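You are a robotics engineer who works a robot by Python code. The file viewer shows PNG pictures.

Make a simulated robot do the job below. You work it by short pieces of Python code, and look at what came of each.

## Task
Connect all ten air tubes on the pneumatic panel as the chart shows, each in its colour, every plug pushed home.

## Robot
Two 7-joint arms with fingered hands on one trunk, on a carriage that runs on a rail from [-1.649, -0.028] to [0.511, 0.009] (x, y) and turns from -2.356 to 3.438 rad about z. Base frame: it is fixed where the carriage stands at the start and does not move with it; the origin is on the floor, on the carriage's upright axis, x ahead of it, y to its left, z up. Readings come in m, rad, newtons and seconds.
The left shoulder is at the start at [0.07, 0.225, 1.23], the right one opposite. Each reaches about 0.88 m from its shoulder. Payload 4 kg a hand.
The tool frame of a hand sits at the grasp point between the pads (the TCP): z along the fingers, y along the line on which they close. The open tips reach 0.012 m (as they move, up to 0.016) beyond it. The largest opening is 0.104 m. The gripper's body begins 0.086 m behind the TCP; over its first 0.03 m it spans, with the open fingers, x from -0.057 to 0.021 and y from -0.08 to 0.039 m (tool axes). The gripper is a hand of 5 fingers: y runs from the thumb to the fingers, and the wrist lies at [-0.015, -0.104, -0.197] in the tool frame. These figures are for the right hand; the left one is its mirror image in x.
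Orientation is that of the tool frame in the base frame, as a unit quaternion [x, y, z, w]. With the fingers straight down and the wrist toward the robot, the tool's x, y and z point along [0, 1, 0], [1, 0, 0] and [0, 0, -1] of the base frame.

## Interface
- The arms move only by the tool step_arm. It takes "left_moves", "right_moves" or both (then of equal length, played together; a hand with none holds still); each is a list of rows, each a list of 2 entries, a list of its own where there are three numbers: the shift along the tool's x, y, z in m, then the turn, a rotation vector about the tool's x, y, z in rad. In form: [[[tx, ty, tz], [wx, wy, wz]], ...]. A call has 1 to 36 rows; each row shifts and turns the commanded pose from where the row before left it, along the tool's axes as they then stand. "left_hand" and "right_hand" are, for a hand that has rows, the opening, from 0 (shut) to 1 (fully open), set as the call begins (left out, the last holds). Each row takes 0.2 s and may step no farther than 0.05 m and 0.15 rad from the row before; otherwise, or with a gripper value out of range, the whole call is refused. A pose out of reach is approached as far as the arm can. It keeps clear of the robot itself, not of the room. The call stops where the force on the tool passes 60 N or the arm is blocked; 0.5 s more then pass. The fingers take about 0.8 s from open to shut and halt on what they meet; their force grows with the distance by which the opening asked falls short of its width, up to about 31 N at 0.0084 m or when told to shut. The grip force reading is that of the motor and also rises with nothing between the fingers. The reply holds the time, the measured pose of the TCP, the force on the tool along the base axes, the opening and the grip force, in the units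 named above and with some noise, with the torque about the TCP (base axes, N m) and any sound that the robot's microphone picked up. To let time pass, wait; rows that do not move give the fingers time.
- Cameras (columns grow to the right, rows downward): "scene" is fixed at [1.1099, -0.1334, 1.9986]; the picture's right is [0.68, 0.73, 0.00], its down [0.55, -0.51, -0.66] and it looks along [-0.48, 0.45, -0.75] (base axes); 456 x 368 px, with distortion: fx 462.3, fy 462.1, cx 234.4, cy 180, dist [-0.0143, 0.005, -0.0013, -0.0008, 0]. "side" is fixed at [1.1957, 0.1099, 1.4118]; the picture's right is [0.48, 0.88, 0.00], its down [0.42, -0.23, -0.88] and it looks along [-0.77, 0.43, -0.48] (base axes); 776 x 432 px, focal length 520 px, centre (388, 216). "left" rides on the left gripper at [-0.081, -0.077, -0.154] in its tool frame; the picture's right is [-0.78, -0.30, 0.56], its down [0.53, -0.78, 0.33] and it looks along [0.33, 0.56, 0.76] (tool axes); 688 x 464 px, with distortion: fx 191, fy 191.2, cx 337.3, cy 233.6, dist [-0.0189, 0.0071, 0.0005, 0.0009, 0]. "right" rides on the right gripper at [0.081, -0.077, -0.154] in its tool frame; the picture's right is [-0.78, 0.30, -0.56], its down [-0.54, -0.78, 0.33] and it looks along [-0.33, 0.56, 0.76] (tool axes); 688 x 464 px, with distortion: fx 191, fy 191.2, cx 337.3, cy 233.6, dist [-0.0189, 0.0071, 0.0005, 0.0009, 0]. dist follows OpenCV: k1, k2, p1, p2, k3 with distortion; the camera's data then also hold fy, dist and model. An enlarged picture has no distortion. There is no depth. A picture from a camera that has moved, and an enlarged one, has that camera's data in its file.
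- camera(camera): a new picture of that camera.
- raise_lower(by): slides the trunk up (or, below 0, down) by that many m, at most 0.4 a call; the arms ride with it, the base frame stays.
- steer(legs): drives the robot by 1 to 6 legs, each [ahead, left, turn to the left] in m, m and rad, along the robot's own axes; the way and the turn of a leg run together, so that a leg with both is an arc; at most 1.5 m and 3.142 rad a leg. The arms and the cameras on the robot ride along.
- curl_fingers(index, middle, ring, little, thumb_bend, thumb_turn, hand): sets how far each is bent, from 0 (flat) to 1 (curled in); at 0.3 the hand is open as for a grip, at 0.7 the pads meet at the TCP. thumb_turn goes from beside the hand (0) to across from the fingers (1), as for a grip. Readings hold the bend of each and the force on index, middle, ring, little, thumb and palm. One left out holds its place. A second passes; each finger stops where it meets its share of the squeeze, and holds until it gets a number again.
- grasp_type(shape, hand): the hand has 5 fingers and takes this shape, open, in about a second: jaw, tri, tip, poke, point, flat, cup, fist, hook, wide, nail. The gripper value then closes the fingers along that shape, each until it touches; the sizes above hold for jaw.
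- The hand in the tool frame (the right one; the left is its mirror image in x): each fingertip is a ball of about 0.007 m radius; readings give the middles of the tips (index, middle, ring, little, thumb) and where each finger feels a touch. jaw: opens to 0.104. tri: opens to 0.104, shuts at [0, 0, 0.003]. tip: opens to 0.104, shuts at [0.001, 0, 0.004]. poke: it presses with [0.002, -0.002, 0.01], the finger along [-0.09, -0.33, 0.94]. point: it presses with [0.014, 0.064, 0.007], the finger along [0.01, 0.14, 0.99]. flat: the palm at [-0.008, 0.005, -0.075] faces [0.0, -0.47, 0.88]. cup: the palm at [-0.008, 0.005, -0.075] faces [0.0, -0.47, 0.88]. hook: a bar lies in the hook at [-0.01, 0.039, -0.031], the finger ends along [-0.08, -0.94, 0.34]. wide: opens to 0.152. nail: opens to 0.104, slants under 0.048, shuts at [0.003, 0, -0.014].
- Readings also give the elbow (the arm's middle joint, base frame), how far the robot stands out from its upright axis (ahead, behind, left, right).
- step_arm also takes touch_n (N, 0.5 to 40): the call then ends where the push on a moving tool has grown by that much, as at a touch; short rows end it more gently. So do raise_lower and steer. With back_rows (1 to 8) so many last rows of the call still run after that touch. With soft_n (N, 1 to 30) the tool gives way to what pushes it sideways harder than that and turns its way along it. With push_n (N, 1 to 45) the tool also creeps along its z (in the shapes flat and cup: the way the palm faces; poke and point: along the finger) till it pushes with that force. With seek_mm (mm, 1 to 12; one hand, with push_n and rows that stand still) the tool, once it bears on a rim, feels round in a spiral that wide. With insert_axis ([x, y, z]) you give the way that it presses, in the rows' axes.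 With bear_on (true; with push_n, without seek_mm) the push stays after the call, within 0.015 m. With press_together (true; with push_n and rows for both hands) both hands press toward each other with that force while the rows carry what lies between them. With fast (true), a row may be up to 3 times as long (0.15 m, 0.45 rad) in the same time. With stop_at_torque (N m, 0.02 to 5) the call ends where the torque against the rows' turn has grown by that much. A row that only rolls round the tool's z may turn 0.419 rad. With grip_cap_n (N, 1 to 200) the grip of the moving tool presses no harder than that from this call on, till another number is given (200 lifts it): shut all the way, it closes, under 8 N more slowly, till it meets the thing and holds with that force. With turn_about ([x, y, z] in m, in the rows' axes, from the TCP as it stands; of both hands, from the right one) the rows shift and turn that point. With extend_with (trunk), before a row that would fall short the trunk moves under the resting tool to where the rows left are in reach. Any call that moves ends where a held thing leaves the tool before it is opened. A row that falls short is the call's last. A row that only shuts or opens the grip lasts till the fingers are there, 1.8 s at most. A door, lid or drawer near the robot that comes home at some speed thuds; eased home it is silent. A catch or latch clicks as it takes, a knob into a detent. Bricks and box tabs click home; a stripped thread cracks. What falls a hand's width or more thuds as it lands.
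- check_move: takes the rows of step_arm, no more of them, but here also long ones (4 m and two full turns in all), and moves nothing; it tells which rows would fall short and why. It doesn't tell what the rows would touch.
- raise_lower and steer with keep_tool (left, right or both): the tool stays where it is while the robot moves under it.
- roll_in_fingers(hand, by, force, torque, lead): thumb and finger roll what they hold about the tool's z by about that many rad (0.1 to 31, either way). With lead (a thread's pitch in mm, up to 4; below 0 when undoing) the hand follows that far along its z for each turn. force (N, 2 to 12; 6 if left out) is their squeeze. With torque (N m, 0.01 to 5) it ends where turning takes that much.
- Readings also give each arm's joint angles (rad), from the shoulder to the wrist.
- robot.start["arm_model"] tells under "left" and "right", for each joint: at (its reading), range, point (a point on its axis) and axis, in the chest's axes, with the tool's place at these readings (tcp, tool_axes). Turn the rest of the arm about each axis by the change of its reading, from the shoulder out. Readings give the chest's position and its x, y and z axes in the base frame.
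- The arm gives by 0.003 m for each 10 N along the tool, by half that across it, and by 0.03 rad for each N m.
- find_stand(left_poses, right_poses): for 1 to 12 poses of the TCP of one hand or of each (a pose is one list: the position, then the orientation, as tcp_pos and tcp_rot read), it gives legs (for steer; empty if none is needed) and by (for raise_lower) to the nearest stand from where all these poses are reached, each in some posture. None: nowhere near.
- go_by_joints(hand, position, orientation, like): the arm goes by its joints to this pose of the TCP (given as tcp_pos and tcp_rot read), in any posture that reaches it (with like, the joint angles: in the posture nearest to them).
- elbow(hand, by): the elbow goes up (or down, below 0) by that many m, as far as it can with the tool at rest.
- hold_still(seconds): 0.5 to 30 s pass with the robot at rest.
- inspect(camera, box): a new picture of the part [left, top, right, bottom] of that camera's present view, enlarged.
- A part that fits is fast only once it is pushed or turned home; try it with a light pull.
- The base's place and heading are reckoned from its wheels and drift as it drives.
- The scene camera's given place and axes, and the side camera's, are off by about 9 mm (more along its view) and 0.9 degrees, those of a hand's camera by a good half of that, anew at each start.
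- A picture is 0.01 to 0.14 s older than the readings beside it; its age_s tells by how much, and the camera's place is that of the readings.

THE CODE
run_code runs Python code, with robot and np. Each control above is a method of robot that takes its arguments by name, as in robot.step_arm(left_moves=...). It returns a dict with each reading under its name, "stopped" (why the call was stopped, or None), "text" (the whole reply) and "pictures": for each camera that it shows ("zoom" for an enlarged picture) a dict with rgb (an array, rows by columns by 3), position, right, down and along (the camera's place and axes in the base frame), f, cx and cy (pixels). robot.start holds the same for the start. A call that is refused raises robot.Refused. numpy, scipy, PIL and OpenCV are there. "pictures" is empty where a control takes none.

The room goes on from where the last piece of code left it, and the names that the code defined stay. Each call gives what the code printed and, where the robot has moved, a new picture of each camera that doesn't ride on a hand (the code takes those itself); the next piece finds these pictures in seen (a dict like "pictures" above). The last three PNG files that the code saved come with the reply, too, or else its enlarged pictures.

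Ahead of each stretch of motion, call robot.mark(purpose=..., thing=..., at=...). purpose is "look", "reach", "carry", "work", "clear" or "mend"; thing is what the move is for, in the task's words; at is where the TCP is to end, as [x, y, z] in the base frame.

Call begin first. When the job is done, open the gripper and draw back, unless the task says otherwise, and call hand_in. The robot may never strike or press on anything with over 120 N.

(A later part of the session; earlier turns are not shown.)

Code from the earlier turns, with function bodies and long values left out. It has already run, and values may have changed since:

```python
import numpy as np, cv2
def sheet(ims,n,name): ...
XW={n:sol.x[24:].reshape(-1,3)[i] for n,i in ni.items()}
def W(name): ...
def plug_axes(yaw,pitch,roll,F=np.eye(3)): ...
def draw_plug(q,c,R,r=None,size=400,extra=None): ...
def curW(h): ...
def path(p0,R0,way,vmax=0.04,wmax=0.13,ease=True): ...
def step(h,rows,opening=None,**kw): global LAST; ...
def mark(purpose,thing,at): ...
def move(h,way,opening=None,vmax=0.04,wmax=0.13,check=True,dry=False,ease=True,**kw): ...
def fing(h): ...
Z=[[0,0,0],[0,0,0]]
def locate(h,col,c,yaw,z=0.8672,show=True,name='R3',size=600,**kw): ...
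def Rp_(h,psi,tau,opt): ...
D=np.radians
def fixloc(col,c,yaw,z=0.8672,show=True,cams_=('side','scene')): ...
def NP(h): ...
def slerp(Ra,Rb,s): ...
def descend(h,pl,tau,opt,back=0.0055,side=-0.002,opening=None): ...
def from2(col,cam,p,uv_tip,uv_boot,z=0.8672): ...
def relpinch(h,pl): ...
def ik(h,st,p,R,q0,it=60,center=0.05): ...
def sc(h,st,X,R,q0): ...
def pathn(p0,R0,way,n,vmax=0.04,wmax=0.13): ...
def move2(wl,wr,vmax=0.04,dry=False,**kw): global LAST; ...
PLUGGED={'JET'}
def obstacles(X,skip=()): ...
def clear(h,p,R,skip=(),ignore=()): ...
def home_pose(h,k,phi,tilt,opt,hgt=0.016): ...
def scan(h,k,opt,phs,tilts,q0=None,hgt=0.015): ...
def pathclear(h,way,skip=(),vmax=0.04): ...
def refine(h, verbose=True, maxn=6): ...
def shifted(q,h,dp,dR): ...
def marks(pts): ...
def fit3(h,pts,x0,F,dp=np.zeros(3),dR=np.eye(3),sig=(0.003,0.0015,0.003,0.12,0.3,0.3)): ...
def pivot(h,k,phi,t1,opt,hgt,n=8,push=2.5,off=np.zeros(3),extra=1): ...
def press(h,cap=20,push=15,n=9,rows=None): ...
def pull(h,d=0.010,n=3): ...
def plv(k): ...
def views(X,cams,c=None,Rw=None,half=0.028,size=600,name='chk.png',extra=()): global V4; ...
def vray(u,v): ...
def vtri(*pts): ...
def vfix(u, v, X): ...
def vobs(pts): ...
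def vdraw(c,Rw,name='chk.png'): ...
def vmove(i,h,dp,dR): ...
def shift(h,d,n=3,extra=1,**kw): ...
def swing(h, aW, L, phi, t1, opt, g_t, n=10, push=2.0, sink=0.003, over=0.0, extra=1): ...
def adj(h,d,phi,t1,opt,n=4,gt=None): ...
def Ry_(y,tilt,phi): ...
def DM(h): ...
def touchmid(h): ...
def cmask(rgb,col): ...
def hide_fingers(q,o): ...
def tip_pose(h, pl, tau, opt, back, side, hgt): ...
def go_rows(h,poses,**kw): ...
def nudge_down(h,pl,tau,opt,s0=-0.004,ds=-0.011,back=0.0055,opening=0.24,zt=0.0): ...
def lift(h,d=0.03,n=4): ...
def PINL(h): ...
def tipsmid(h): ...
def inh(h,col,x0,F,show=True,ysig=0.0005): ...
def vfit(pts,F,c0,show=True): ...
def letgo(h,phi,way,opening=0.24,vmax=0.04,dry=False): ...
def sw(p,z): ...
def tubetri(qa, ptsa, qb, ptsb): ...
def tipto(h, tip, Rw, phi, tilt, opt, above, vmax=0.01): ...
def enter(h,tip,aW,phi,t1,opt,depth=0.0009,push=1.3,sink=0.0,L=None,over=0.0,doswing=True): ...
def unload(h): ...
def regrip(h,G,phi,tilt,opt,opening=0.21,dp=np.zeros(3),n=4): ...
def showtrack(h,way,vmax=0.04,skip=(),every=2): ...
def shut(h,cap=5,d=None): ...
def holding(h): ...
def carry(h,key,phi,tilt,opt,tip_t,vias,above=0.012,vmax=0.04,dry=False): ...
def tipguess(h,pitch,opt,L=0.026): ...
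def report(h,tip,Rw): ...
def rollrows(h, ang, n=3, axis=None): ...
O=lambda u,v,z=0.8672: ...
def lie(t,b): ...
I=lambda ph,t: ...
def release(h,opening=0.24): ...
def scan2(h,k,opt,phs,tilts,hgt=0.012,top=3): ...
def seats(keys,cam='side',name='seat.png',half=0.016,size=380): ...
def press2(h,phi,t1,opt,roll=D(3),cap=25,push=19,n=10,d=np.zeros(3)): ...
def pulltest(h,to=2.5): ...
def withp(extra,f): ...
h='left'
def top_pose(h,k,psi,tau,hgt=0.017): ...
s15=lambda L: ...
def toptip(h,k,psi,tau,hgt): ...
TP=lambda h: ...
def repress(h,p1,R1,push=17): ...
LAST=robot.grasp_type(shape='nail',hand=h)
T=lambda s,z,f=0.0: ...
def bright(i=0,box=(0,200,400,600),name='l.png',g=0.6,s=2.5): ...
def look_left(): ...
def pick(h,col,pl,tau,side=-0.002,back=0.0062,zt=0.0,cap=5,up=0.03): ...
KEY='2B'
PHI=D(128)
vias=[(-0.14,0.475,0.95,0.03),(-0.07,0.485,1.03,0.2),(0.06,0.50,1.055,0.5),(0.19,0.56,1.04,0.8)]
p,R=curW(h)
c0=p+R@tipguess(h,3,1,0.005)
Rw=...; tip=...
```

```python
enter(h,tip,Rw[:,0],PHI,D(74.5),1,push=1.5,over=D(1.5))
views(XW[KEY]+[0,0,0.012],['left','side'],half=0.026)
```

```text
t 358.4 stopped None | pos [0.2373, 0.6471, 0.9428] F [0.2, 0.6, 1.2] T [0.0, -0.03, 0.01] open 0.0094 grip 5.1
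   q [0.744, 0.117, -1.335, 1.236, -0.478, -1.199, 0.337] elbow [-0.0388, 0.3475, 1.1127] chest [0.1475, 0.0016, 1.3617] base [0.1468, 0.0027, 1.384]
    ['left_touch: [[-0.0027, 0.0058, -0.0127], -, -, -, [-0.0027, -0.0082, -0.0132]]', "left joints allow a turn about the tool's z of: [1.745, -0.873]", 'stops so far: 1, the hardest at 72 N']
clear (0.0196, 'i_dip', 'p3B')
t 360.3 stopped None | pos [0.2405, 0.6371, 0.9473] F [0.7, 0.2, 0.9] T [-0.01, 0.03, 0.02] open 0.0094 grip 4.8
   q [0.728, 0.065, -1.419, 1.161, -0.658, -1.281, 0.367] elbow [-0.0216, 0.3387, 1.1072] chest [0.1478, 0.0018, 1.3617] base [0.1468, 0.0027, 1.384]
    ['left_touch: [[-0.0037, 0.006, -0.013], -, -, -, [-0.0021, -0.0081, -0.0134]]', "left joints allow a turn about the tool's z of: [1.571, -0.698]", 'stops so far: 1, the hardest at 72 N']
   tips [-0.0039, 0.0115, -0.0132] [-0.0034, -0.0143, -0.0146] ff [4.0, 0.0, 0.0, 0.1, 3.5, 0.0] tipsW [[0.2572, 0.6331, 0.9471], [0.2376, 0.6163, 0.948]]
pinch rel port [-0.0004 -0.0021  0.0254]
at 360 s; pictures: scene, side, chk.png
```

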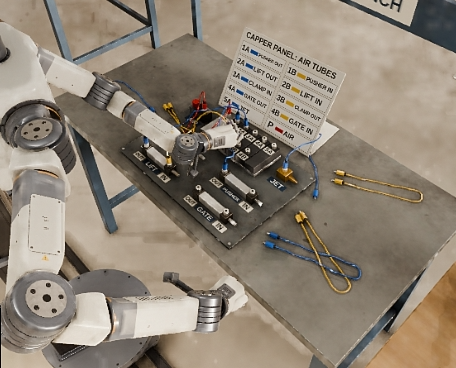

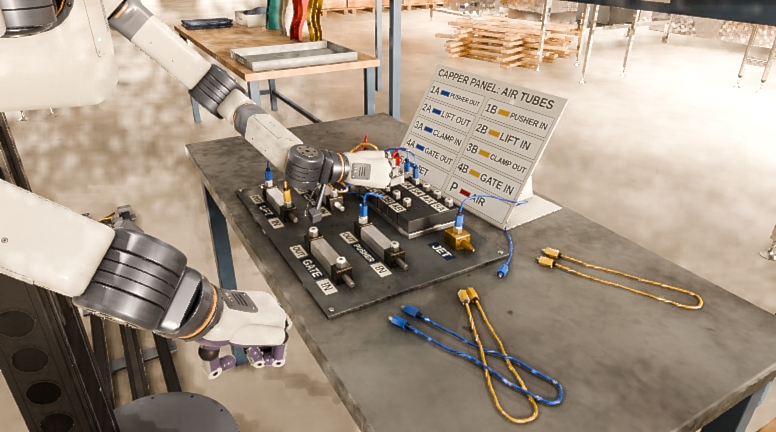

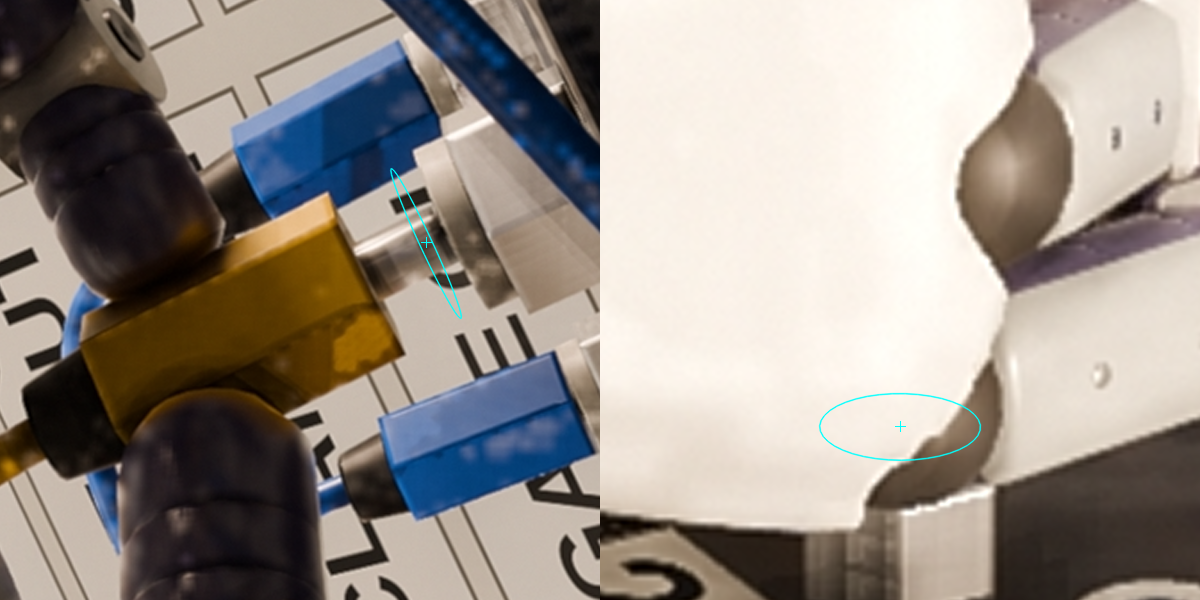

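```python
snap=press2(h,PHI,D(74.5),1); print(snap)
views(XW[KEY]+[0,0,0.008],['left'],half=0.022)
```

```text
clear at home (0.0046, 'cam', 'panel')
t 362.6 stopped None | pos [0.2406, 0.6364, 0.9358] F [-1.5, 0.6, 13.2] T [-0.16, -0.07, 0.02] open 0.0076 grip 25.6
   q [0.71, 0.049, -1.429, 1.098, -0.726, -1.255, 0.469] elbow [-0.0154, 0.3313, 1.1035] chest [0.1477, -0.0002, 1.3618] base [0.1468, 0.0027, 1.384]
    ['left_touch: [[-0.0018, 0.0059, -0.0119], -, -, -, [-0.0008, -0.0083, -0.0128]]', "left joints allow a turn about the tool's z of: [1.571, -0.698]", 'heard: snap', 'stops so far: 1, the hardest at 72 N']
   tips [-0.0031, 0.0104, -0.0138] [-0.0004, -0.0129, -0.0147] ff [22.2, 0.1, 0.1, 0.1, 23.9, 0.0] tipsW [[0.2566, 0.6314, 0.937], [0.2382, 0.6169, 0.9386]]
moved [  0.1  -0.7 -11.5]
True
at 363 s; pictures: scene, side, chk.png
```

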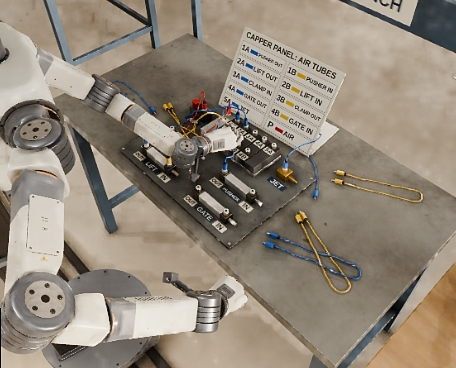

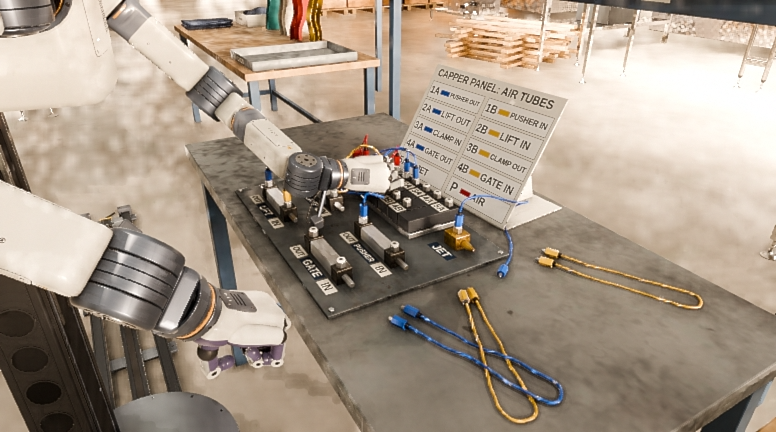

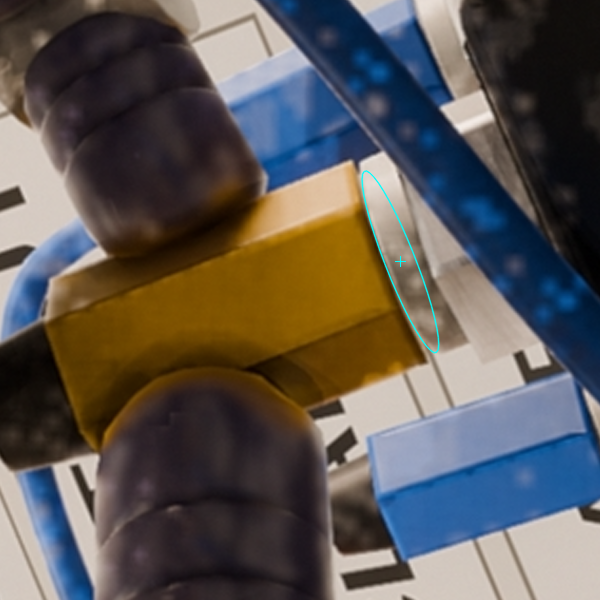

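```python
ok=pulltest(h,2.0); print(ok); PLUGGED.add(KEY)
d1=fixloc('b',np.array([-0.098,0.518,0.8672]),D(-5),show=False,cams_=('scene',))
d2=fixloc('b',np.array([-0.095,0.546,0.8672]),D(-6),show=False,cams_=('scene',))
views(XW[KEY]+[0,0,0.008],['left'],half=0.022,size=450)
look_left()
```

```text
t 363.6 stopped None | pos [0.2408, 0.6374, 0.938] F [0.5, 2.7, 0.4] T [0.04, 0.02, 0.05] open 0.0075 grip 24.6
   q [0.71, 0.058, -1.428, 1.119, -0.721, -1.262, 0.457] elbow [-0.019, 0.3328, 1.1039] chest [0.1493, 0.0027, 1.3603] base [0.1468, 0.0027, 1.384]
    ['left_touch: [[-0.0018, 0.0064, -0.0134], -, -, -, [-0.0031, -0.0079, -0.0131]]', "left joints allow a turn about the tool's z of: [1.745, -0.698]", 'stops so far: 1, the hardest at 72 N']
moved [0.2 1.  2.2]
t 364.3 stopped None | pos [0.2403, 0.6369, 0.9384] F [-1.4, 1.5, -4.2] T [0.05, 0.1, 0.02] open 0.0075 grip 25.1
   q [0.71, 0.059, -1.426, 1.122, -0.719, -1.264, 0.452] elbow [-0.019, 0.3328, 1.1039] chest [0.1493, 0.0031, 1.3603] base [0.1468, 0.0027, 1.386]
    ['left_touch: [[-0.0027, 0.0065, -0.0122], -, -, -, [-0.0037, -0.0077, -0.0131]]', "left joints allow a turn about the tool's z of: [1.745, -0.698]", 'stops so far: 1, the hardest at 72 N']
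moved [-0.5 -0.5  0.4]
True
plug [-0.095   0.5468  0.8672 -0.1274 -0.0013  0.0018] yaw -7.3 err 0.00027
plug [-0.0953  0.5467  0.8672 -0.1484 -0.0005 -0.0177] yaw -8.5 err 0.00028
at 364 s; pictures: scene, side, chk.png, md.png, ms.png
```

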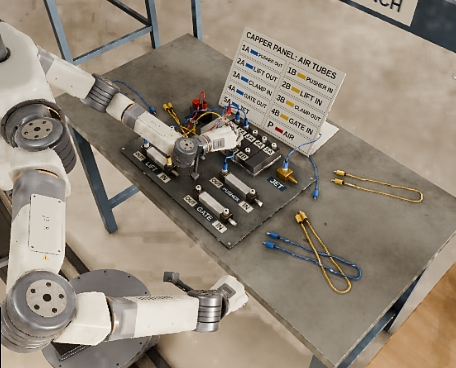

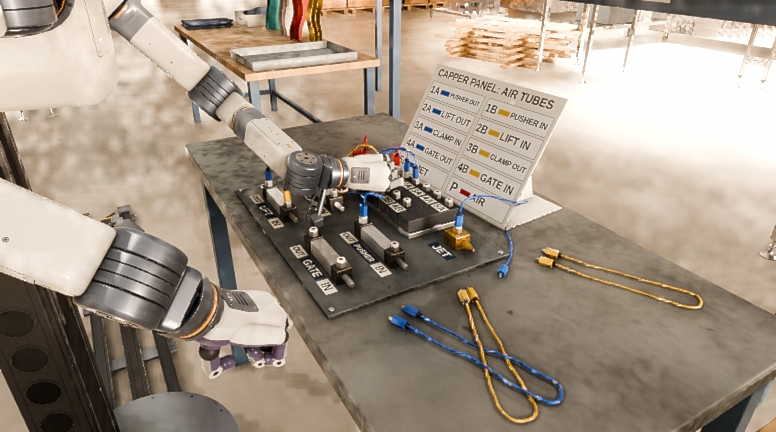

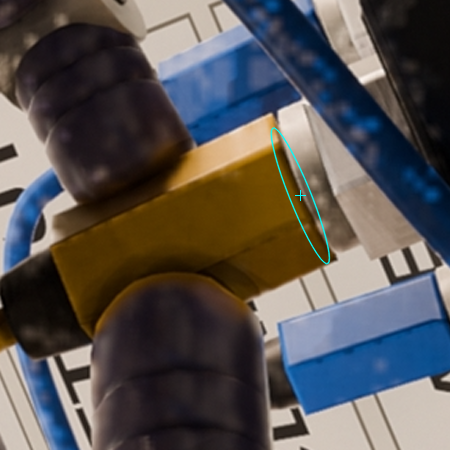

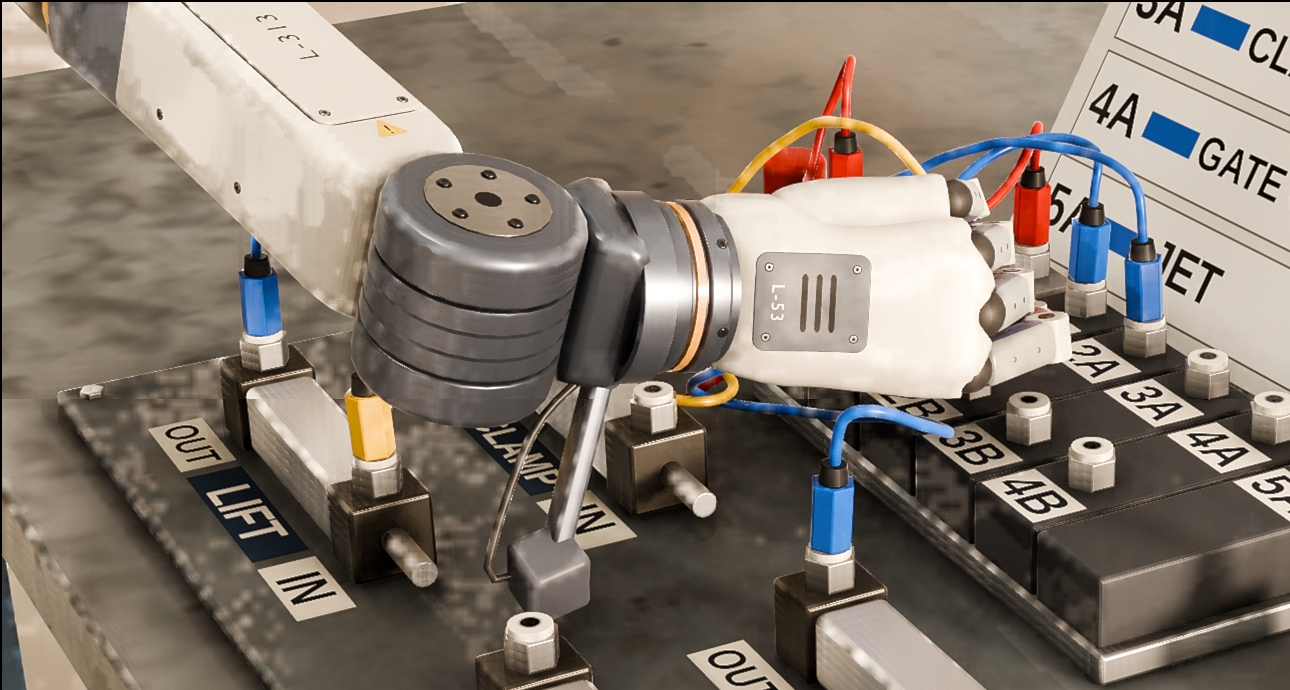

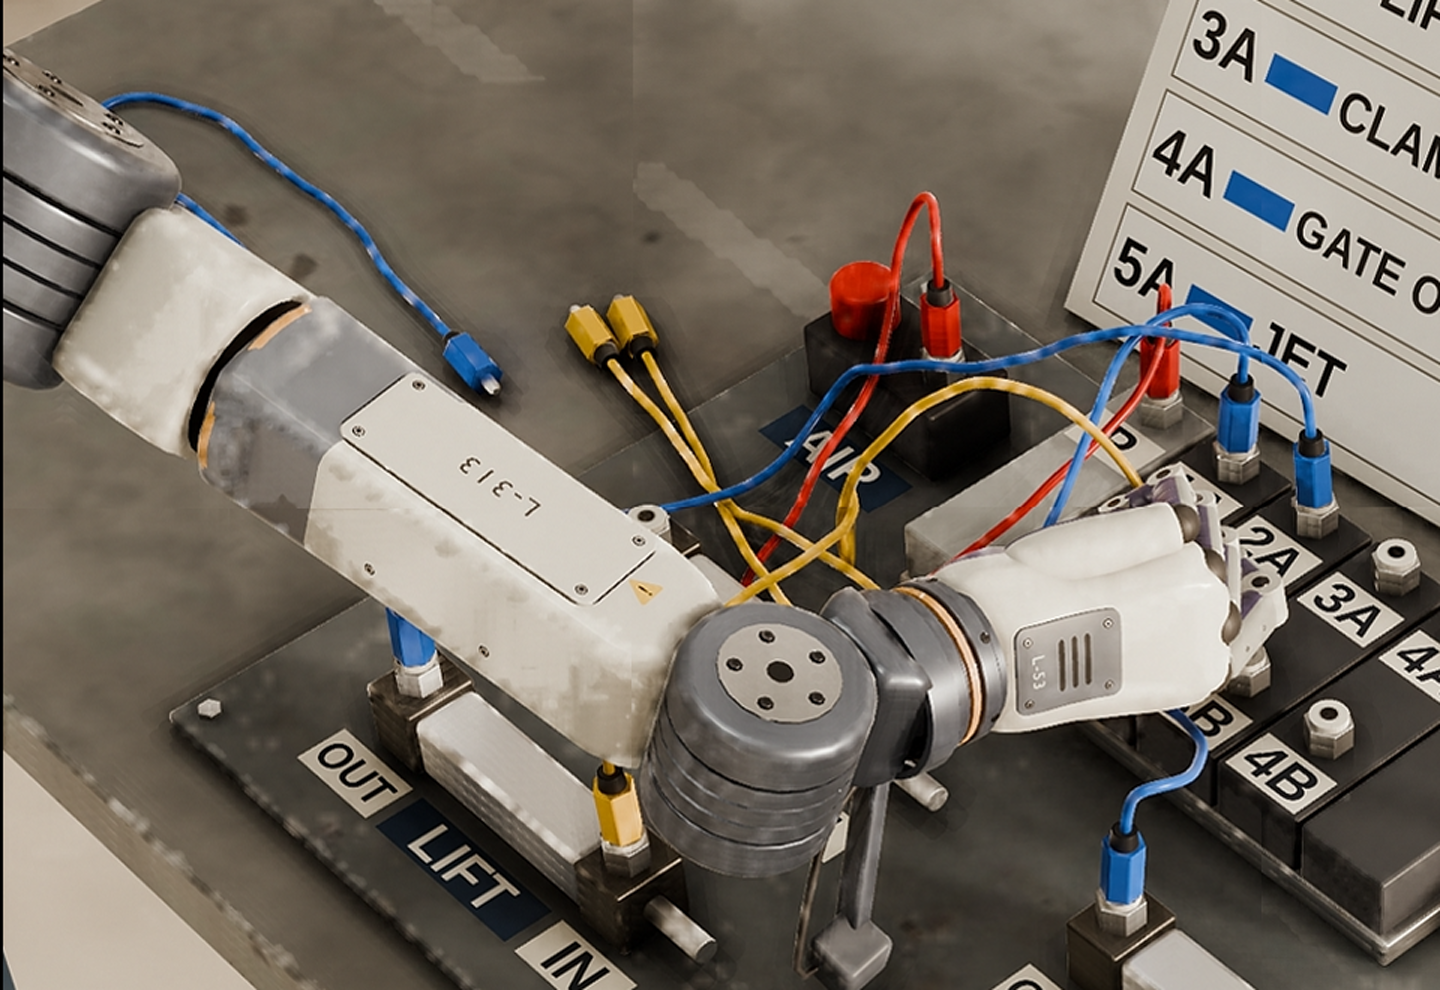

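```python
def table(h,k,extra,tilts=(62,72),phs=range(20,181,10)):
    old=set(PLUGGED); PLUGGED.update(extra)
    for t in tilts:
        out=[]
        for ph in phs:
            p,R=home_pose(h,k,D(ph),D(t),1,0.012); c=clear(h,p,R,skip=(k,)); out.append(f"{c[0]*1000:4.0f}")
        print(f"{h[0]} {k:10s} t{t}",' '.join(out),'+',sorted(extra) if t==tilts[0] else '')
    PLUGGED.clear(); PLUGGED.update(old)
print(' '*16,' '.join(f'{p:4d}' for p in range(20,181,10)))
table('right','CLAMP_OUT',[]); table('right','CLAMP_OUT',['CLAMP_IN'])
table('right','3B',['CLAMP_OUT']); table('right','3B',['CLAMP_OUT','PUSHER_IN','CLAMP_IN','3A','1B'])
table('right','1B',[]); table('right','1B',['CLAMP_OUT','CLAMP_IN','3B'])
table('left','CLAMP_IN',['CLAMP_OUT']); table('right','CLAMP_IN',['CLAMP_OUT'])
table('left','3A',[]); table('left','3A',['3B']); table('right','3A',[]); table('right','3A',['3B'])
table('right','4A',['3A','3B']); table('right','4A',['3A','3B','PUSHER_IN']); table('left','4A',['3A','3B'])
table('right','5A',['3A','3B','4A']); table('right','5A',['3A','3B','4A','4B','PUSHER_IN'])
table('right','4B',['3A','3B','4A']); table('right','4B',['3A','3B','4A','5A','PUSHER_IN'])
table('right','PUSHER_IN',[]); table('right','PUSHER_IN',['GATE_IN','GATE_OUT'])
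```

```text
20   30   40   50   60   70   80   90  100  110  120  130  140  150  160  170  180
r CLAMP_OUT  t62   21   21   21   14   11    7   10   19   20   -2   -1   21   21   21   20    8   -5 + []
r CLAMP_OUT  t72   14   13    6    4   -5   -4   -1    6    5  -14  -16    4    6   -0   -1   -2  -28 + 
r CLAMP_OUT  t62   21   21   21   14   11    7   10   19   20   -2   -1   21   15   10   12    8   -5 + ['CLAMP_IN']
r CLAMP_OUT  t72   14   13    6    4   -5   -4   -1    6    5  -14  -16    4    1   -9   -8   -2  -28 + 
r 3B         t62    4   -1   -5  -10  -12   -8   -5   -0    6    6    3    5   13   18   -4  -17   12 + ['CLAMP_OUT']
r 3B         t72  -12   -3   -6  -14  -14   -8   -3    0    4  -10  -15   -6   11   13  -11  -18    7 + 
r 3B         t62    4   -1   -5  -10  -12   -8   -5   -0    6    6   -8   -3   13   18   -4  -17   12 + ['1B', '3A', 'CLAMP_IN', 'CLAMP_OUT', 'PUSHER_IN']
r 3B         t72  -12   -3   -6  -14  -14   -8   -3    0    4  -10  -15   -6   11   13  -11  -18    7 + 
r 1B         t62    4   19   19   16    3    3   -4  -11  -17  -15  -13  -10   -7   -1    1    4  -10 + []
r 1B         t72  -11    9   14    3   -2   -0   -3  -10  -16  -16  -15   -8  -12  -26  -26  -26  -26 + 
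r 1B         t62   -6   19   19   16    3    3   -4  -11  -17  -15  -13  -10   -7   -1   -3   -1  -10 + ['3B', 'CLAMP_IN', 'CLAMP_OUT']
r 1B         t72  -11    9   14    3   -2   -1   -3  -10  -16  -16  -15   -8  -12  -26  -26  -26  -26 + 
l CLAMP_IN   t62   13   10   13   21    3   -5   16   21   12    7   10   13   21   21    3  -10    8 + ['CLAMP_OUT']
l CLAMP_IN   t72   -7   -9   -2    6   -3  -16    3    6    1   -4   -6    1    6    6   -8  -24  -11 + 
r CLAMP_IN   t62   -5   17   21   14   11    7   10   19   21    2  -10    8   19    6    6    6   -5 + ['CLAMP_OUT']
r CLAMP_IN   t72  -13    6    6    4   -5   -4   -1    6    6  -11  -24   -8    4  -18  -22   -0  -31 + 
l 3A         t62   -4   -1   -6  -10   -7  -14  -17  -12   -6    1    8  -24    1   16   16   19   12 + []
l 3A         t72  -18   -9   -8   -8  -21  -15  -18  -12   -7    2    6  -21  -15   -4    4   15    6 + 
l 3A         t62   -4   -1   -6  -10   -7  -14  -17  -12   -6   -3   -9  -24    1   13   16   18   12 + ['3B']
l 3A         t72  -18   -9   -8   -8  -21  -15  -18  -12   -9  -15  -13  -21  -15   -4    4   15    6 + 
r 3A         t62    4   -1   -5  -10  -12   -8  -24    0    6    6    6    9  -19   -3   19   19   19 + []
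r 3A         t72   -6   -4  -18  -15  -14   -8  -22  -15   -2    4    4    3  -22   -8   14   18    8 + 
r 3A         t62    4   -1   -5  -10  -12   -8  -24    0    6   -3   -3    6  -19   -3   17   19   19 + ['3B']
r 3A         t72   -6   -4  -18  -15  -14  -15  -22  -15   -2   -8   -7    3  -22   -8   14   18    8 + 
r 4A         t62    4   -1   -5  -10  -12  -22   -5    0    6    6    6    9   13   18   19   19   19 + ['3A', '3B']
r 4A         t72   -8   -4  -18  -15  -14  -21  -15  -15   -1    4    4    3   -6    4   15   18   18 + 
r 4A         t62    4   -1   -5  -10  -12  -22   -5    0    6    6    6    9   13   18   19   19   19 + ['3A', '3B', 'PUSHER_IN']
r 4A         t72   -8   -4  -18  -15  -14  -21  -15  -15   -1    4    4    3   -6    4   15   18   18 + 
l 4A         t62   -5  -11   -6  -10   -7  -14  -17  -12   -6   -3  -23   10   13   16   19   19   19 + ['3A', '3B']
l 4A         t72  -18  -26  -26  -26  -26  -15  -18  -12   -5   -5  -24  -15  -15   -3   15   15    5 + 
r 5A         t62    4   -1   -5  -15  -12   -8   -5    0    6   10   14   10   10   15   19   19   19 + ['3A', '3B', '4A']
r 5A         t72   -8   -3   -6  -16  -15  -15  -15  -14    0   10    7   -4   -6    2   15   15   13 + 
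r 5A         t62    4   -1   -5  -15  -12   -8   -5  -12    6   10   14   10   10   15   19   19   19 + ['3A', '3B', '4A', '4B', 'PUSHER_IN']
r 5A         t72   -8   -4  -18  -16  -15  -15  -15  -14    0   10    7   -4   -6    2   15   15   13 + 
r 4B         t62    4   -1   -5  -10  -12   -8   -5   -0    6    6    3   18   19   19   19   19   19 + ['3A', '3B', '4A']
r 4B         t72  -12   -3   -6  -14  -14   -8   -3    3    6  -11  -11    7   15   15   -0   -5    6 + 
r 4B         t62    4   -1   -5  -10  -12   -8   -5   -0    6   -2   -7   18   19   19   19   19   19 + ['3A', '3B', '4A', '5A', 'PUSHER_IN']
r 4B         t72  -12   -3   -6  -14  -14   -8   -3    3    6  -11  -11    7   15   15   -0   -5    6 + 
r PUSHER_IN  t62   -2   18   21   21   21   21   21   21   21   21   21   21   21   21   21   21   21 + []
r PUSHER_IN  t72  -13    6    6    6    6    6    6    6   14   14   14   14   14   14   14   14   14 + 
r PUSHER_IN  t62   -5   17   21   14   10    7   10   19   21   21   21   21   21   21   21   21   21 + ['GATE_IN', 'GATE_OUT']
r PUSHER_IN  t72  -13    6    6    4   -5   -4   -1    6   14   14   14   14   14   14   14   14   14 +
at 364 s; pictures: none, as the robot has not moved
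```

```python
d1=np.array([-0.098,0.518,0.8672,D(-4.5)]); d2=np.array([-0.0948,0.5467,0.8672,D(-7)])
psi=D(-6); a=np.array([np.cos(psi),np.sin(psi),0]); n_=np.array([-a[1],a[0],0])
G=np.r_[(d1[:2]+d2[:2])/2,0.86]-0.020*a; R1=Rp_(h,psi,D(8),1); IT=np.array([0,0.038,-0.004])
T=lambda s,z,f=0.0:(G+f*a+s*n_+[0,0,z]-R1@IT,R1)
way=[(np.array([0.235,0.585,1.05]),0.25),(np.array([0.10,0.53,1.06]),0.65),(np.array([-0.06,0.505,1.01]),0.95),(T(0,0.08)[0],1.0),T(0,0.04)]
NEXT='blue plug for CLAMP IN'
def letgo2(h,phi,way,op2=None,opening=0.24,vmax=0.04,up=0.06,back=0.035,dry=False):
    # as letgo; the fingers open further (op2) once they are above the plugs
    b=np.array([np.cos(phi),np.sin(phi),0]); dz=LAST[h+'_wrist_force'][2]/2000
    def mk(p0,R0): return [(p0-0.4*back*b+[0,0,0.012],R0),(p0-back*b+[0,0,up],slerp(R0,way[-1][1],0.08))]+[(np.array(w[0]),slerp(R0,way[-1][1],w[1]) if np.isscalar(w[1]) else w[1]) for w in way]
    p0,R0=curW(h); pc=pathclear(h,mk(p0,R0),skip=(KEY,),vmax=vmax); print('path clear',pc); ok=move(h,mk(p0,R0),vmax=vmax,dry=True)
    if dry: showtrack(h,mk(p0,R0),vmax,skip=(KEY,)); return
    if pc[0]<0.002 or not ok: raise RuntimeError('plan')
    mark('clear','plug in '+KEY,p0-back*b+[0,0,up])
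    step(h,[[[float(v) for v in R0.T@np.array([0,0,min(dz,0)])],[0,0,0]],Z],opening=opening)
    mark('reach',NEXT,way[-1][0]); poses,rows=path(*curW(h),mk(*curW(h)),vmax)
    if op2 is None: step(h,rows)
    else:
        step(h,rows[:-2]); go_rows(h,poses[-2:],opening=op2) if False else step(h,rows[-2:],opening=op2)
letgo2(h,PHI,way,dry=True)
```

```text
path clear (0.0162, 'cam', 'panel', 0)
19 rows; check: every row is in reach
left fingertips at the last pose, as now bent (base frame): [[-0.116, 0.508, 0.911], [-0.135, 0.497, 0.954], [-0.153, 0.498, 0.958], [-0.165, 0.498, 0.962], [-0.119, 0.485, 0.912]]
0 [0.247 0.627 0.948] (0.0162, 'cam', 'panel') [ 0.68  0.06 -1.39  1.18 -0.74 -1.29  0.4 ] 0.0 0.46 [-0.02  0.33  1.1 ]
2 [0.26  0.605 1.009] (0.0546, 'cam', 'pGATE_OUT') [ 0.65  0.05 -1.23  1.41 -0.67 -1.4   0.26] 0.0 0.45 [-0.02  0.32  1.09]
4 [0.233 0.583 1.051] (0.1308, 't_ip', 'pCLAMP_IN') [ 0.59  0.08 -1.06  1.67 -0.57 -1.53  0.2 ] 0.0 0.48 [-0.03  0.31  1.08]
6 [0.189 0.56  1.057] (0.1388, 't_ip', 'pCLAMP_IN') [ 0.49  0.14 -0.9   1.88 -0.48 -1.6   0.23] 0.0 0.41 [-0.06  0.29  1.07]
8 [0.131 0.538 1.06 ] (0.1415, 't_ip', 'pLIFT_OUT') [ 0.37  0.24 -0.71  2.09 -0.32 -1.65  0.27] 0.0 0.36 [-0.1   0.26  1.06]
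10 [0.066 0.523 1.056] (0.128, 't_ip', 'pLIFT_OUT') [ 0.25  0.36 -0.48  2.24 -0.07 -1.64  0.35] 0.0 0.28 [-0.15  0.23  1.05]
12 [-0.011  0.512  1.034] (0.1356, 't_ip', 'pLIFT_OUT') [ 0.06  0.56 -0.2   2.27  0.26 -1.49  0.45] 0.0 0.24 [-0.23  0.18  1.07]
14 [-0.077  0.503  0.998] (0.145, 't_tip', 'table') [-0.15  0.71  0.02  2.19  0.53 -1.26  0.48] 0.0 0.32 [-0.28  0.13  1.1 ]
16 [-0.12   0.497  0.934] (0.0815, 't_tip', 'table') [-0.3   0.73  0.07  2.02  0.62 -1.01  0.4 ] 0.0 0.49 [-0.29  0.1   1.11]
18 [-0.12   0.497  0.896] (0.0432, 't_tip', 'table') [-0.3   0.71  0.01  1.93  0.59 -0.91  0.39] 0.0 0.58 [-0.29  0.1   1.11]
at 364 s; pictures: scene, side
```

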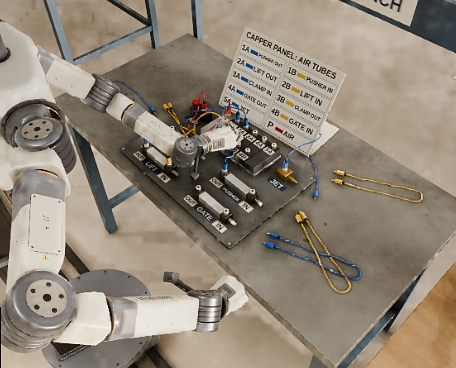

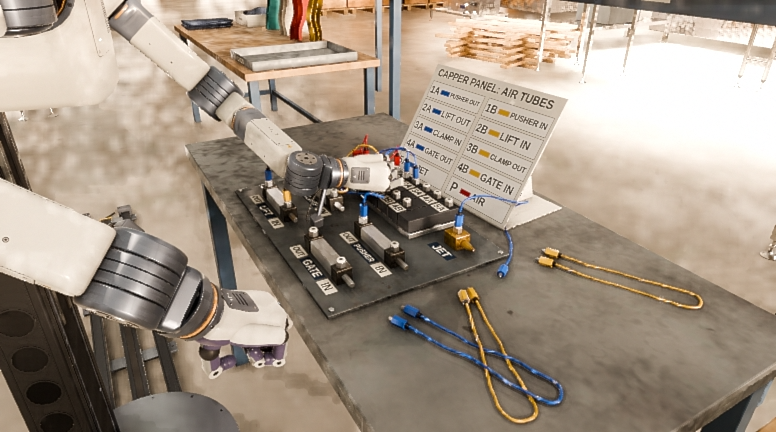

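```python
way=[(np.array([0.235,0.585,1.05]),0.25),(np.array([0.10,0.53,1.06]),0.65),(np.array([-0.06,0.505,1.01]),0.95),T(0,0.07)]
letgo2(h,PHI,way)
d1=locate(h,'b',d1[:3],d1[3],name='R1',show=False,hide=hide_fingers); d2=locate(h,'b',d2[:3],d2[3],name='R2',show=False,hide=hide_fingers)
sheet([draw_plug(W(n),x[:3],plug_axes(*x[3:6]),size=450,r=200) for n,x in (('R1',d1),('R2',d2))],2,'chk.png')
look_left()
```

```text
path clear (0.0163, 'cam', 'panel', 0)
18 rows; check: every row is in reach
left fingertips at the last pose, as now bent (base frame): [[-0.116, 0.507, 0.941], [-0.135, 0.496, 0.984], [-0.153, 0.497, 0.988], [-0.165, 0.498, 0.992], [-0.119, 0.484, 0.943]]
t 365.2 stopped None | pos [0.2409, 0.638, 0.9383] F [0.0, 0.0, 0.1] T [0.0, 0.01, -0.01] open 0.0273 grip 0.0
   q [0.71, 0.056, -1.426, 1.121, -0.723, -1.262, 0.456] elbow [-0.02, 0.3314, 1.1045] chest [0.1493, 0.0024, 1.3604] base [0.1468, 0.0027, 1.384]
    ["left joints allow a turn about the tool's z of: [1.745, -0.698]", 'stops so far: 1, the hardest at 72 N']
t 369.3 stopped None | pos [-0.1198, 0.4974, 0.9263] F [-0.9, 0.0, 0.2] T [0.02, 0.01, -0.04] open 0.0254 grip 0.0
   q [-0.298, 0.778, 0.024, 2.002, 0.611, -0.962, 0.45] elbow [-0.306, 0.1082, 1.1225] chest [0.1493, 0.0023, 1.3608] base [0.1468, 0.0026, 1.384]
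    ["left joints allow a turn about the tool's z of: [3.491, -1.92]", 'stops so far: 1, the hardest at 72 N']
plug [-0.0797  0.5181  0.8672 -0.0692 -0.0011 -0.0164] yaw -4.0 err 8e-05
plug [-0.0949  0.5489  0.8672 -0.1477 -0.0012 -0.0014] yaw -8.5 err 6e-05
at 369 s; pictures: scene, side, chk.png, md.png, ms.png
```

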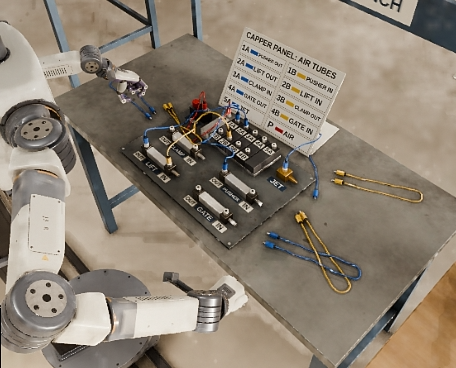

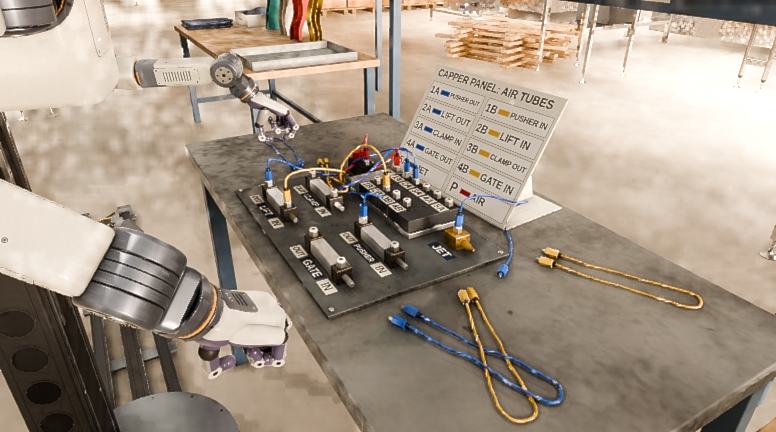

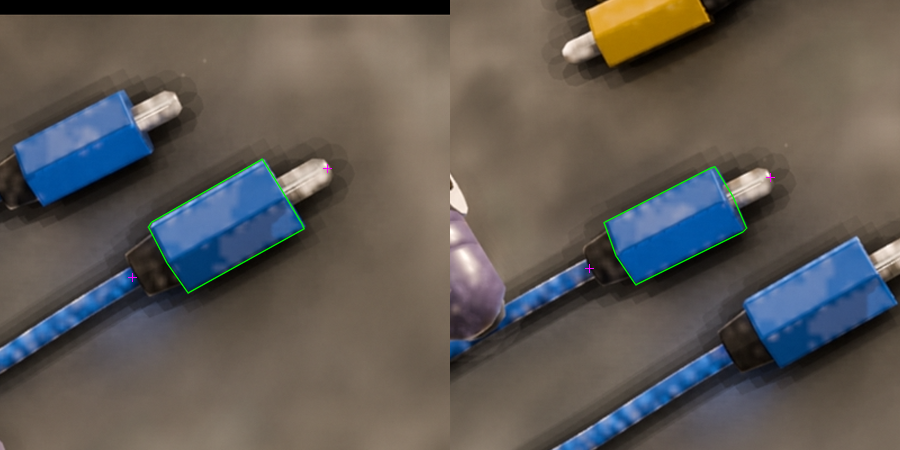

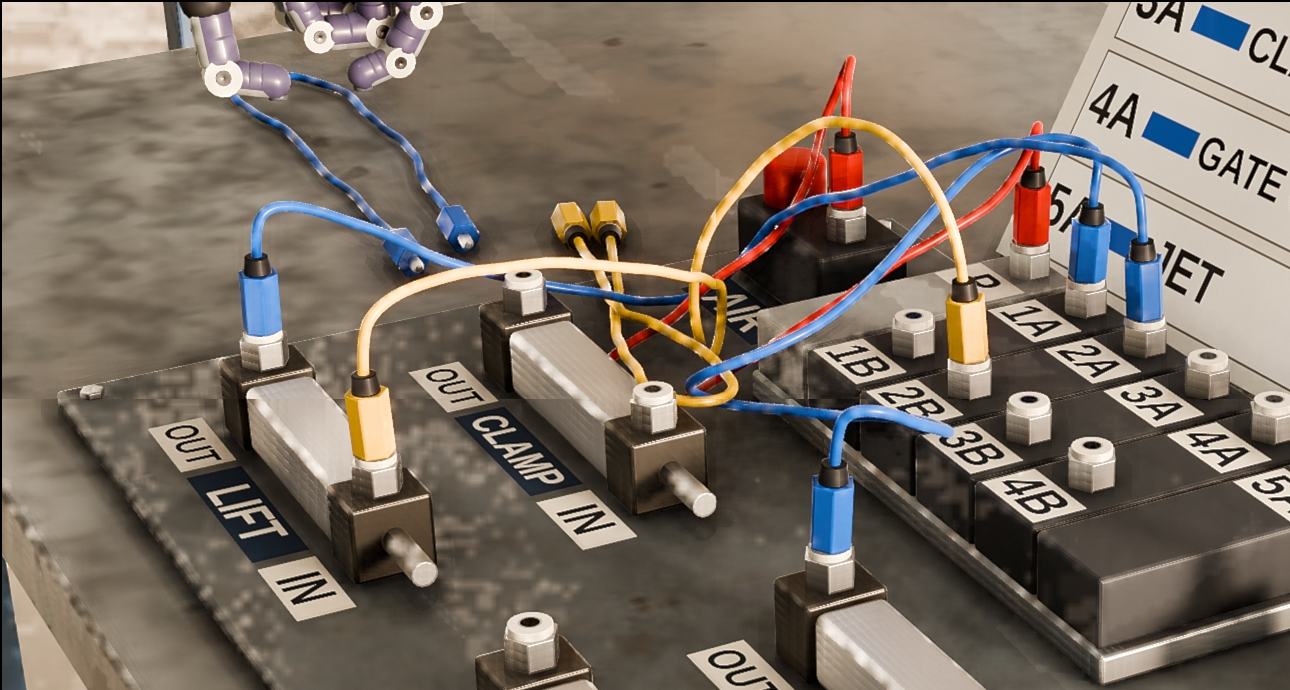

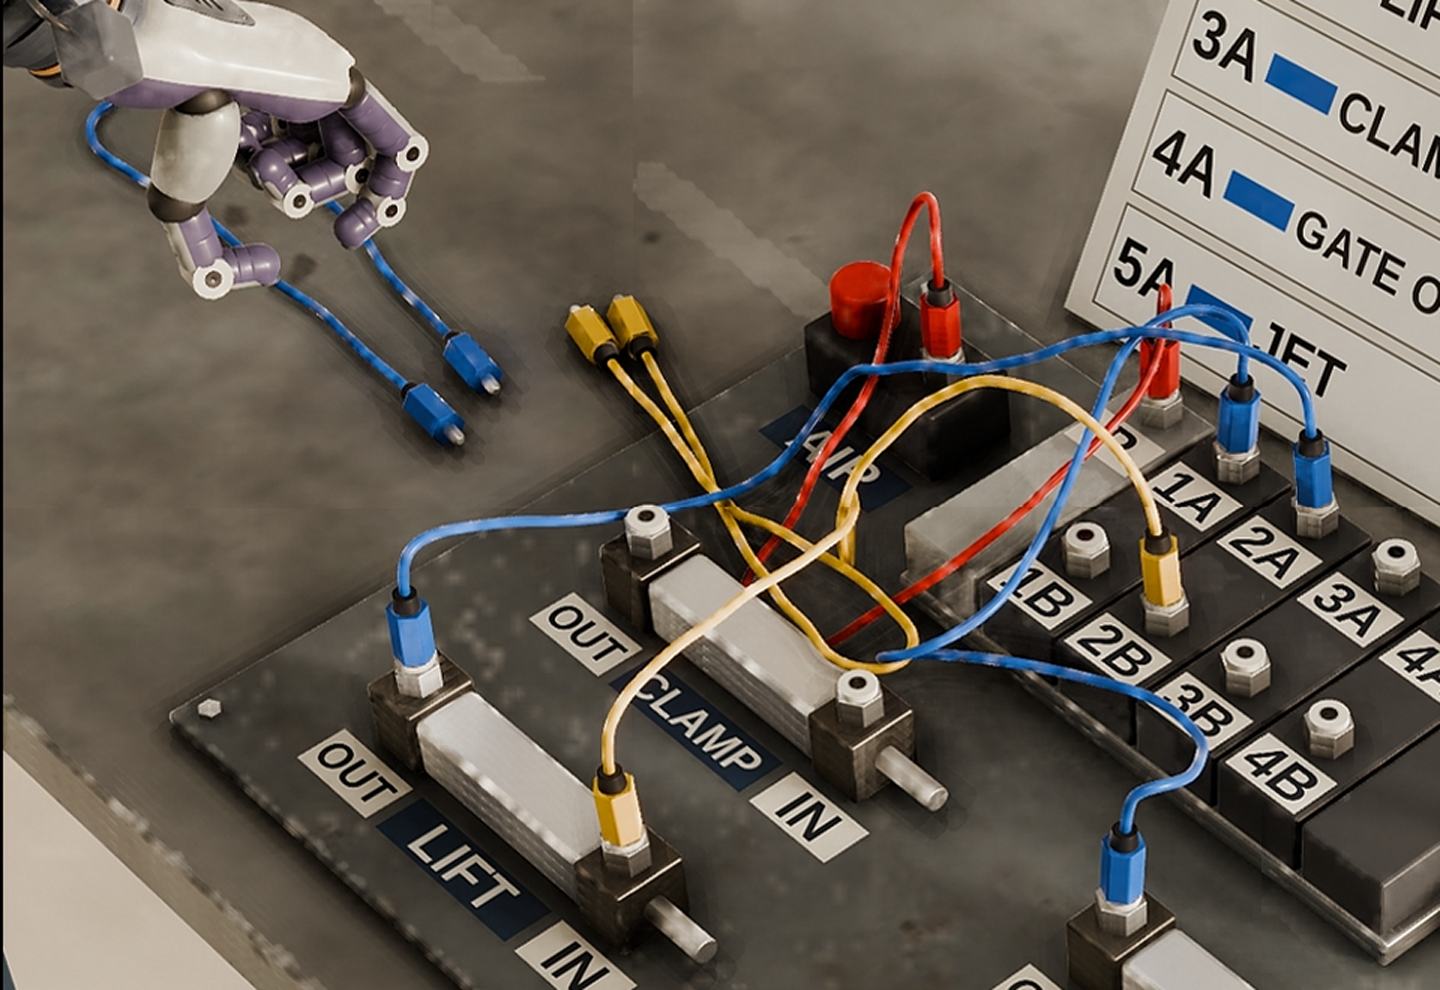

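```python
pl=d1; tau=D(8); T=lambda s,z:tip_pose(h,pl,tau,1,0.0062,s,z)
mark('reach','blue plug for CLAMP IN',T(-0.02,0.007)[0])
move(h,[T(-0.003,0.034),T(-0.0035,0.0205)],vmax=0.02)
go_rows(h,[T(-0.007,0.019),T(-0.011,0.0178),T(-0.015,0.0162),T(-0.019,0.0138),T(-0.0225,0.0115),T(-0.022,0.010)],touch_n=4); fing(h)
pl=locate(h,'b',pl[:3]+[0,-0.016,0],pl[3],hide=hide_fingers); relpinch(h,pl)
```

```text
t 370.8 stopped None | pos [-0.0828, 0.5156, 0.8644] F [0.4, -0.4, 0.5] T [0.03, 0.01, -0.02] open 0.0254 grip 0.1
   q [-0.178, 0.621, -0.122, 1.834, 0.438, -0.894, 0.461] elbow [-0.258, 0.1194, 1.0853] chest [0.1493, 0.0022, 1.3608] base [0.1468, 0.0027, 1.384]
    ["left joints allow a turn about the tool's z of: [3.491, -2.269]", 'stops so far: 1, the hardest at 72 N']
t 372.8 stopped stopped in row 6 (left hand): the force on the tool changed by as much as was asked; the commanded pose now lies on the row's line, as far along as the tool got | pos [-0.088, 0.4961, 0.8604] F [-0.7, 0.5, -0.1] T [-0.01, 0.0, 0.02] open 0.0252 grip 0.1
   q [-0.246, 0.623, -0.099, 1.866, 0.422, -0.86, 0.471] elbow [-0.2611, 0.1034, 1.0854] chest [0.1481, 0.0017, 1.3611] base [0.1468, 0.0026, 1.384]
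    ["left joints allow a turn about the tool's z of: [3.491, -2.269]", 'stops so far: 1, the hardest at 72 N', "stopped in row 6 (left hand): the force on the tool changed by as much as was asked; the commanded pose now lies on the row's line, as far along as the tool got"]
   tips [-0.002, 0.0207, -0.0148] [-0.0017, -0.0207, -0.0146] ff [0.0, 0.1, 0.1, 0.0, 0.0, 0.1] tipsW [[-0.0874, 0.5161, 0.8755], [-0.0906, 0.4749, 0.8749]]
plug [-0.0826  0.5036  0.8672 -0.1227 -0.0001 -0.0191] yaw -7.0 err 8e-05
pinch rel. to plug (mm): along -5.4 side -8.4 up 8.0
at 373 s; pictures: scene, side, chk.png
```

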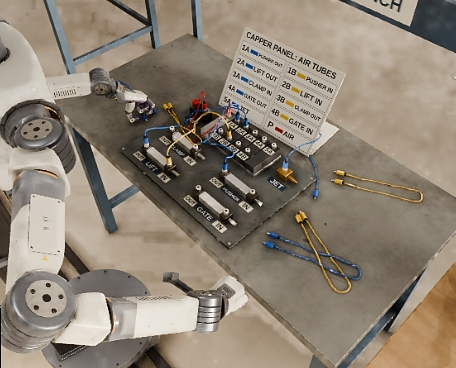

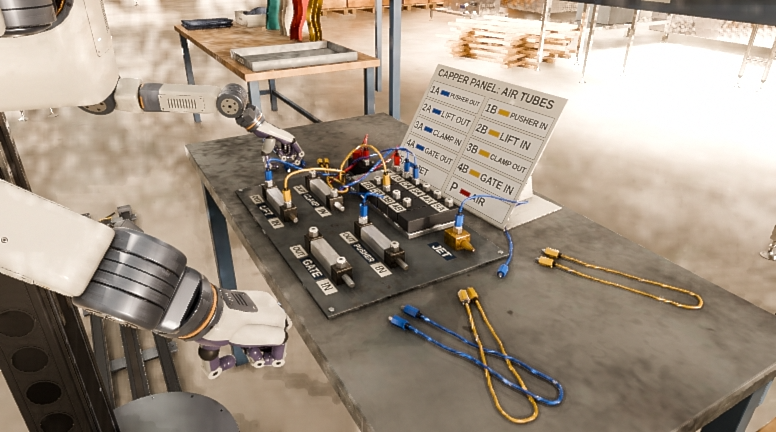

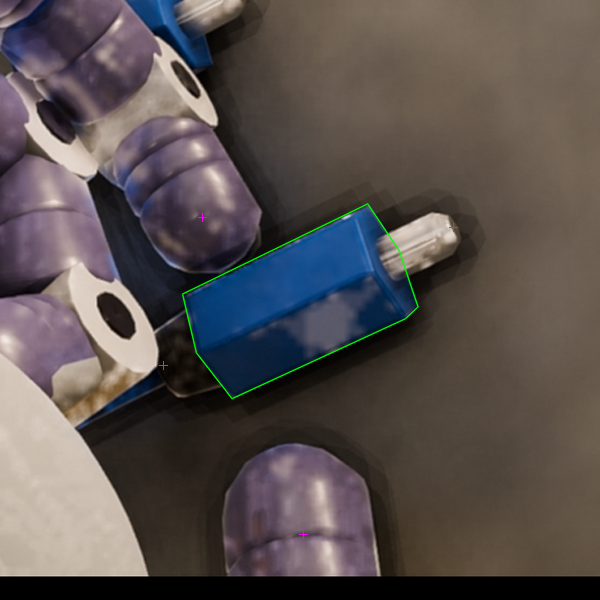

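```python
go_rows(h,[tip_pose(h,pl,tau,1,0.0062,-0.0045,0.0148)])
pick(h,'b',pl,tau,side=-0.0045)
```

```text
t 373.4 stopped None | pos [-0.0881, 0.5025, 0.8589] F [0.7, 0.7, 0.2] T [0.0, -0.02, 0.04] open 0.0252 grip 0.2
   q [-0.216, 0.654, -0.127, 1.841, 0.478, -0.859, 0.426] elbow [-0.2703, 0.1169, 1.0883] chest [0.1484, 0.0019, 1.3603] base [0.1468, 0.0026, 1.384]
    ["left joints allow a turn about the tool's z of: [3.491, -2.269]", 'stops so far: 1, the hardest at 72 N']
t 374.6 stopped stopped in row 3 (left hand): the force on the tool changed by as much as was asked; the commanded pose now lies on the row's line, as far along as the tool got | pos [-0.0878, 0.4998, 0.8526] F [0.1, -0.3, 0.9] T [-0.01, 0.0, 0.02] open 0.0253 grip 0.1
   q [-0.225, 0.653, -0.131, 1.827, 0.483, -0.827, 0.414] elbow [-0.2685, 0.1093, 1.0933] chest [0.1486, 0.0017, 1.3602] base [0.1468, 0.0027, 1.384]
    ['left_touch: [[-0.0009, 0.0199, -0.0072], -, -, -, [0.0024, -0.0234, -0.0069]]', "left joints allow a turn about the tool's z of: [3.491, -2.443]", 'stops so far: 1, the hardest at 72 N', "stopped in row 3 (left hand): the force on the tool changed by as much as was asked; the commanded pose now lies on the row's line, as far along as the tool got"]
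   tips [-0.002, 0.0207, -0.0148] [-0.0017, -0.0207, -0.0146] ff [0.5, 0.1, 0.0, 0.0, 0.6, 0.1] tipsW [[-0.0861, 0.5198, 0.8676], [-0.0915, 0.4788, 0.8673]]
plug [-0.0812  0.5022  0.8672 -0.1227  0.0001 -0.0088] yaw -7.0 err 0.00011
pinch rel. to plug (mm): along -7.2 side -3.9 up 0.2
t 376.2 stopped None | pos [-0.0854, 0.499, 0.8521] F [-0.1, -0.1, 2.6] T [0.02, -0.05, -0.01] open 0.0118 grip 5.0
   q [-0.223, 0.649, -0.133, 1.826, 0.48, -0.826, 0.414] elbow [-0.2676, 0.11, 1.0905] chest [0.148, 0.0008, 1.3603] base [0.1468, 0.0027, 1.384]
    ['left_touch: [[-0.0028, 0.0079, -0.0129], -, -, -, [-0.0023, -0.0088, -0.0133]]', "left joints allow a turn about the tool's z of: [3.491, -2.443]", 'stops so far: 1, the hardest at 72 N']
   tips [-0.0039, 0.0119, -0.0142] [-0.0031, -0.0147, -0.0162] ff [6.4, 0.1, 0.0, 0.0, 5.5, 0.0] tipsW [[-0.0828, 0.51, 0.8667], [-0.0873, 0.4838, 0.8685]]
t 377.4 stopped None | pos [-0.0851, 0.5001, 0.8823] F [0.2, -0.9, -0.4] T [0.03, -0.02, 0.02] open 0.0105 grip 4.9
   q [-0.23, 0.681, -0.103, 1.909, 0.499, -0.897, 0.442] elbow [-0.2782, 0.11, 1.0963] chest [0.148, 0.001, 1.3603] base [0.1468, 0.0027, 1.384]
    ['left_touch: [[-0.0035, 0.0075, -0.0137], -, -, -, [-0.0033, -0.0092, -0.0133]]', "left joints allow a turn about the tool's z of: [3.491, -2.094]", 'stops so far: 1, the hardest at 72 N']
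   tips [-0.0032, 0.0124, -0.0133] [-0.003, -0.0135, -0.0149] ff [4.5, 0.0, 0.0, 0.1, 4.0, 0.1] tipsW [[-0.083, 0.5117, 0.896], [-0.0867, 0.486, 0.8974]]
holding True
at 377 s; pictures: scene, side, chk.png
```

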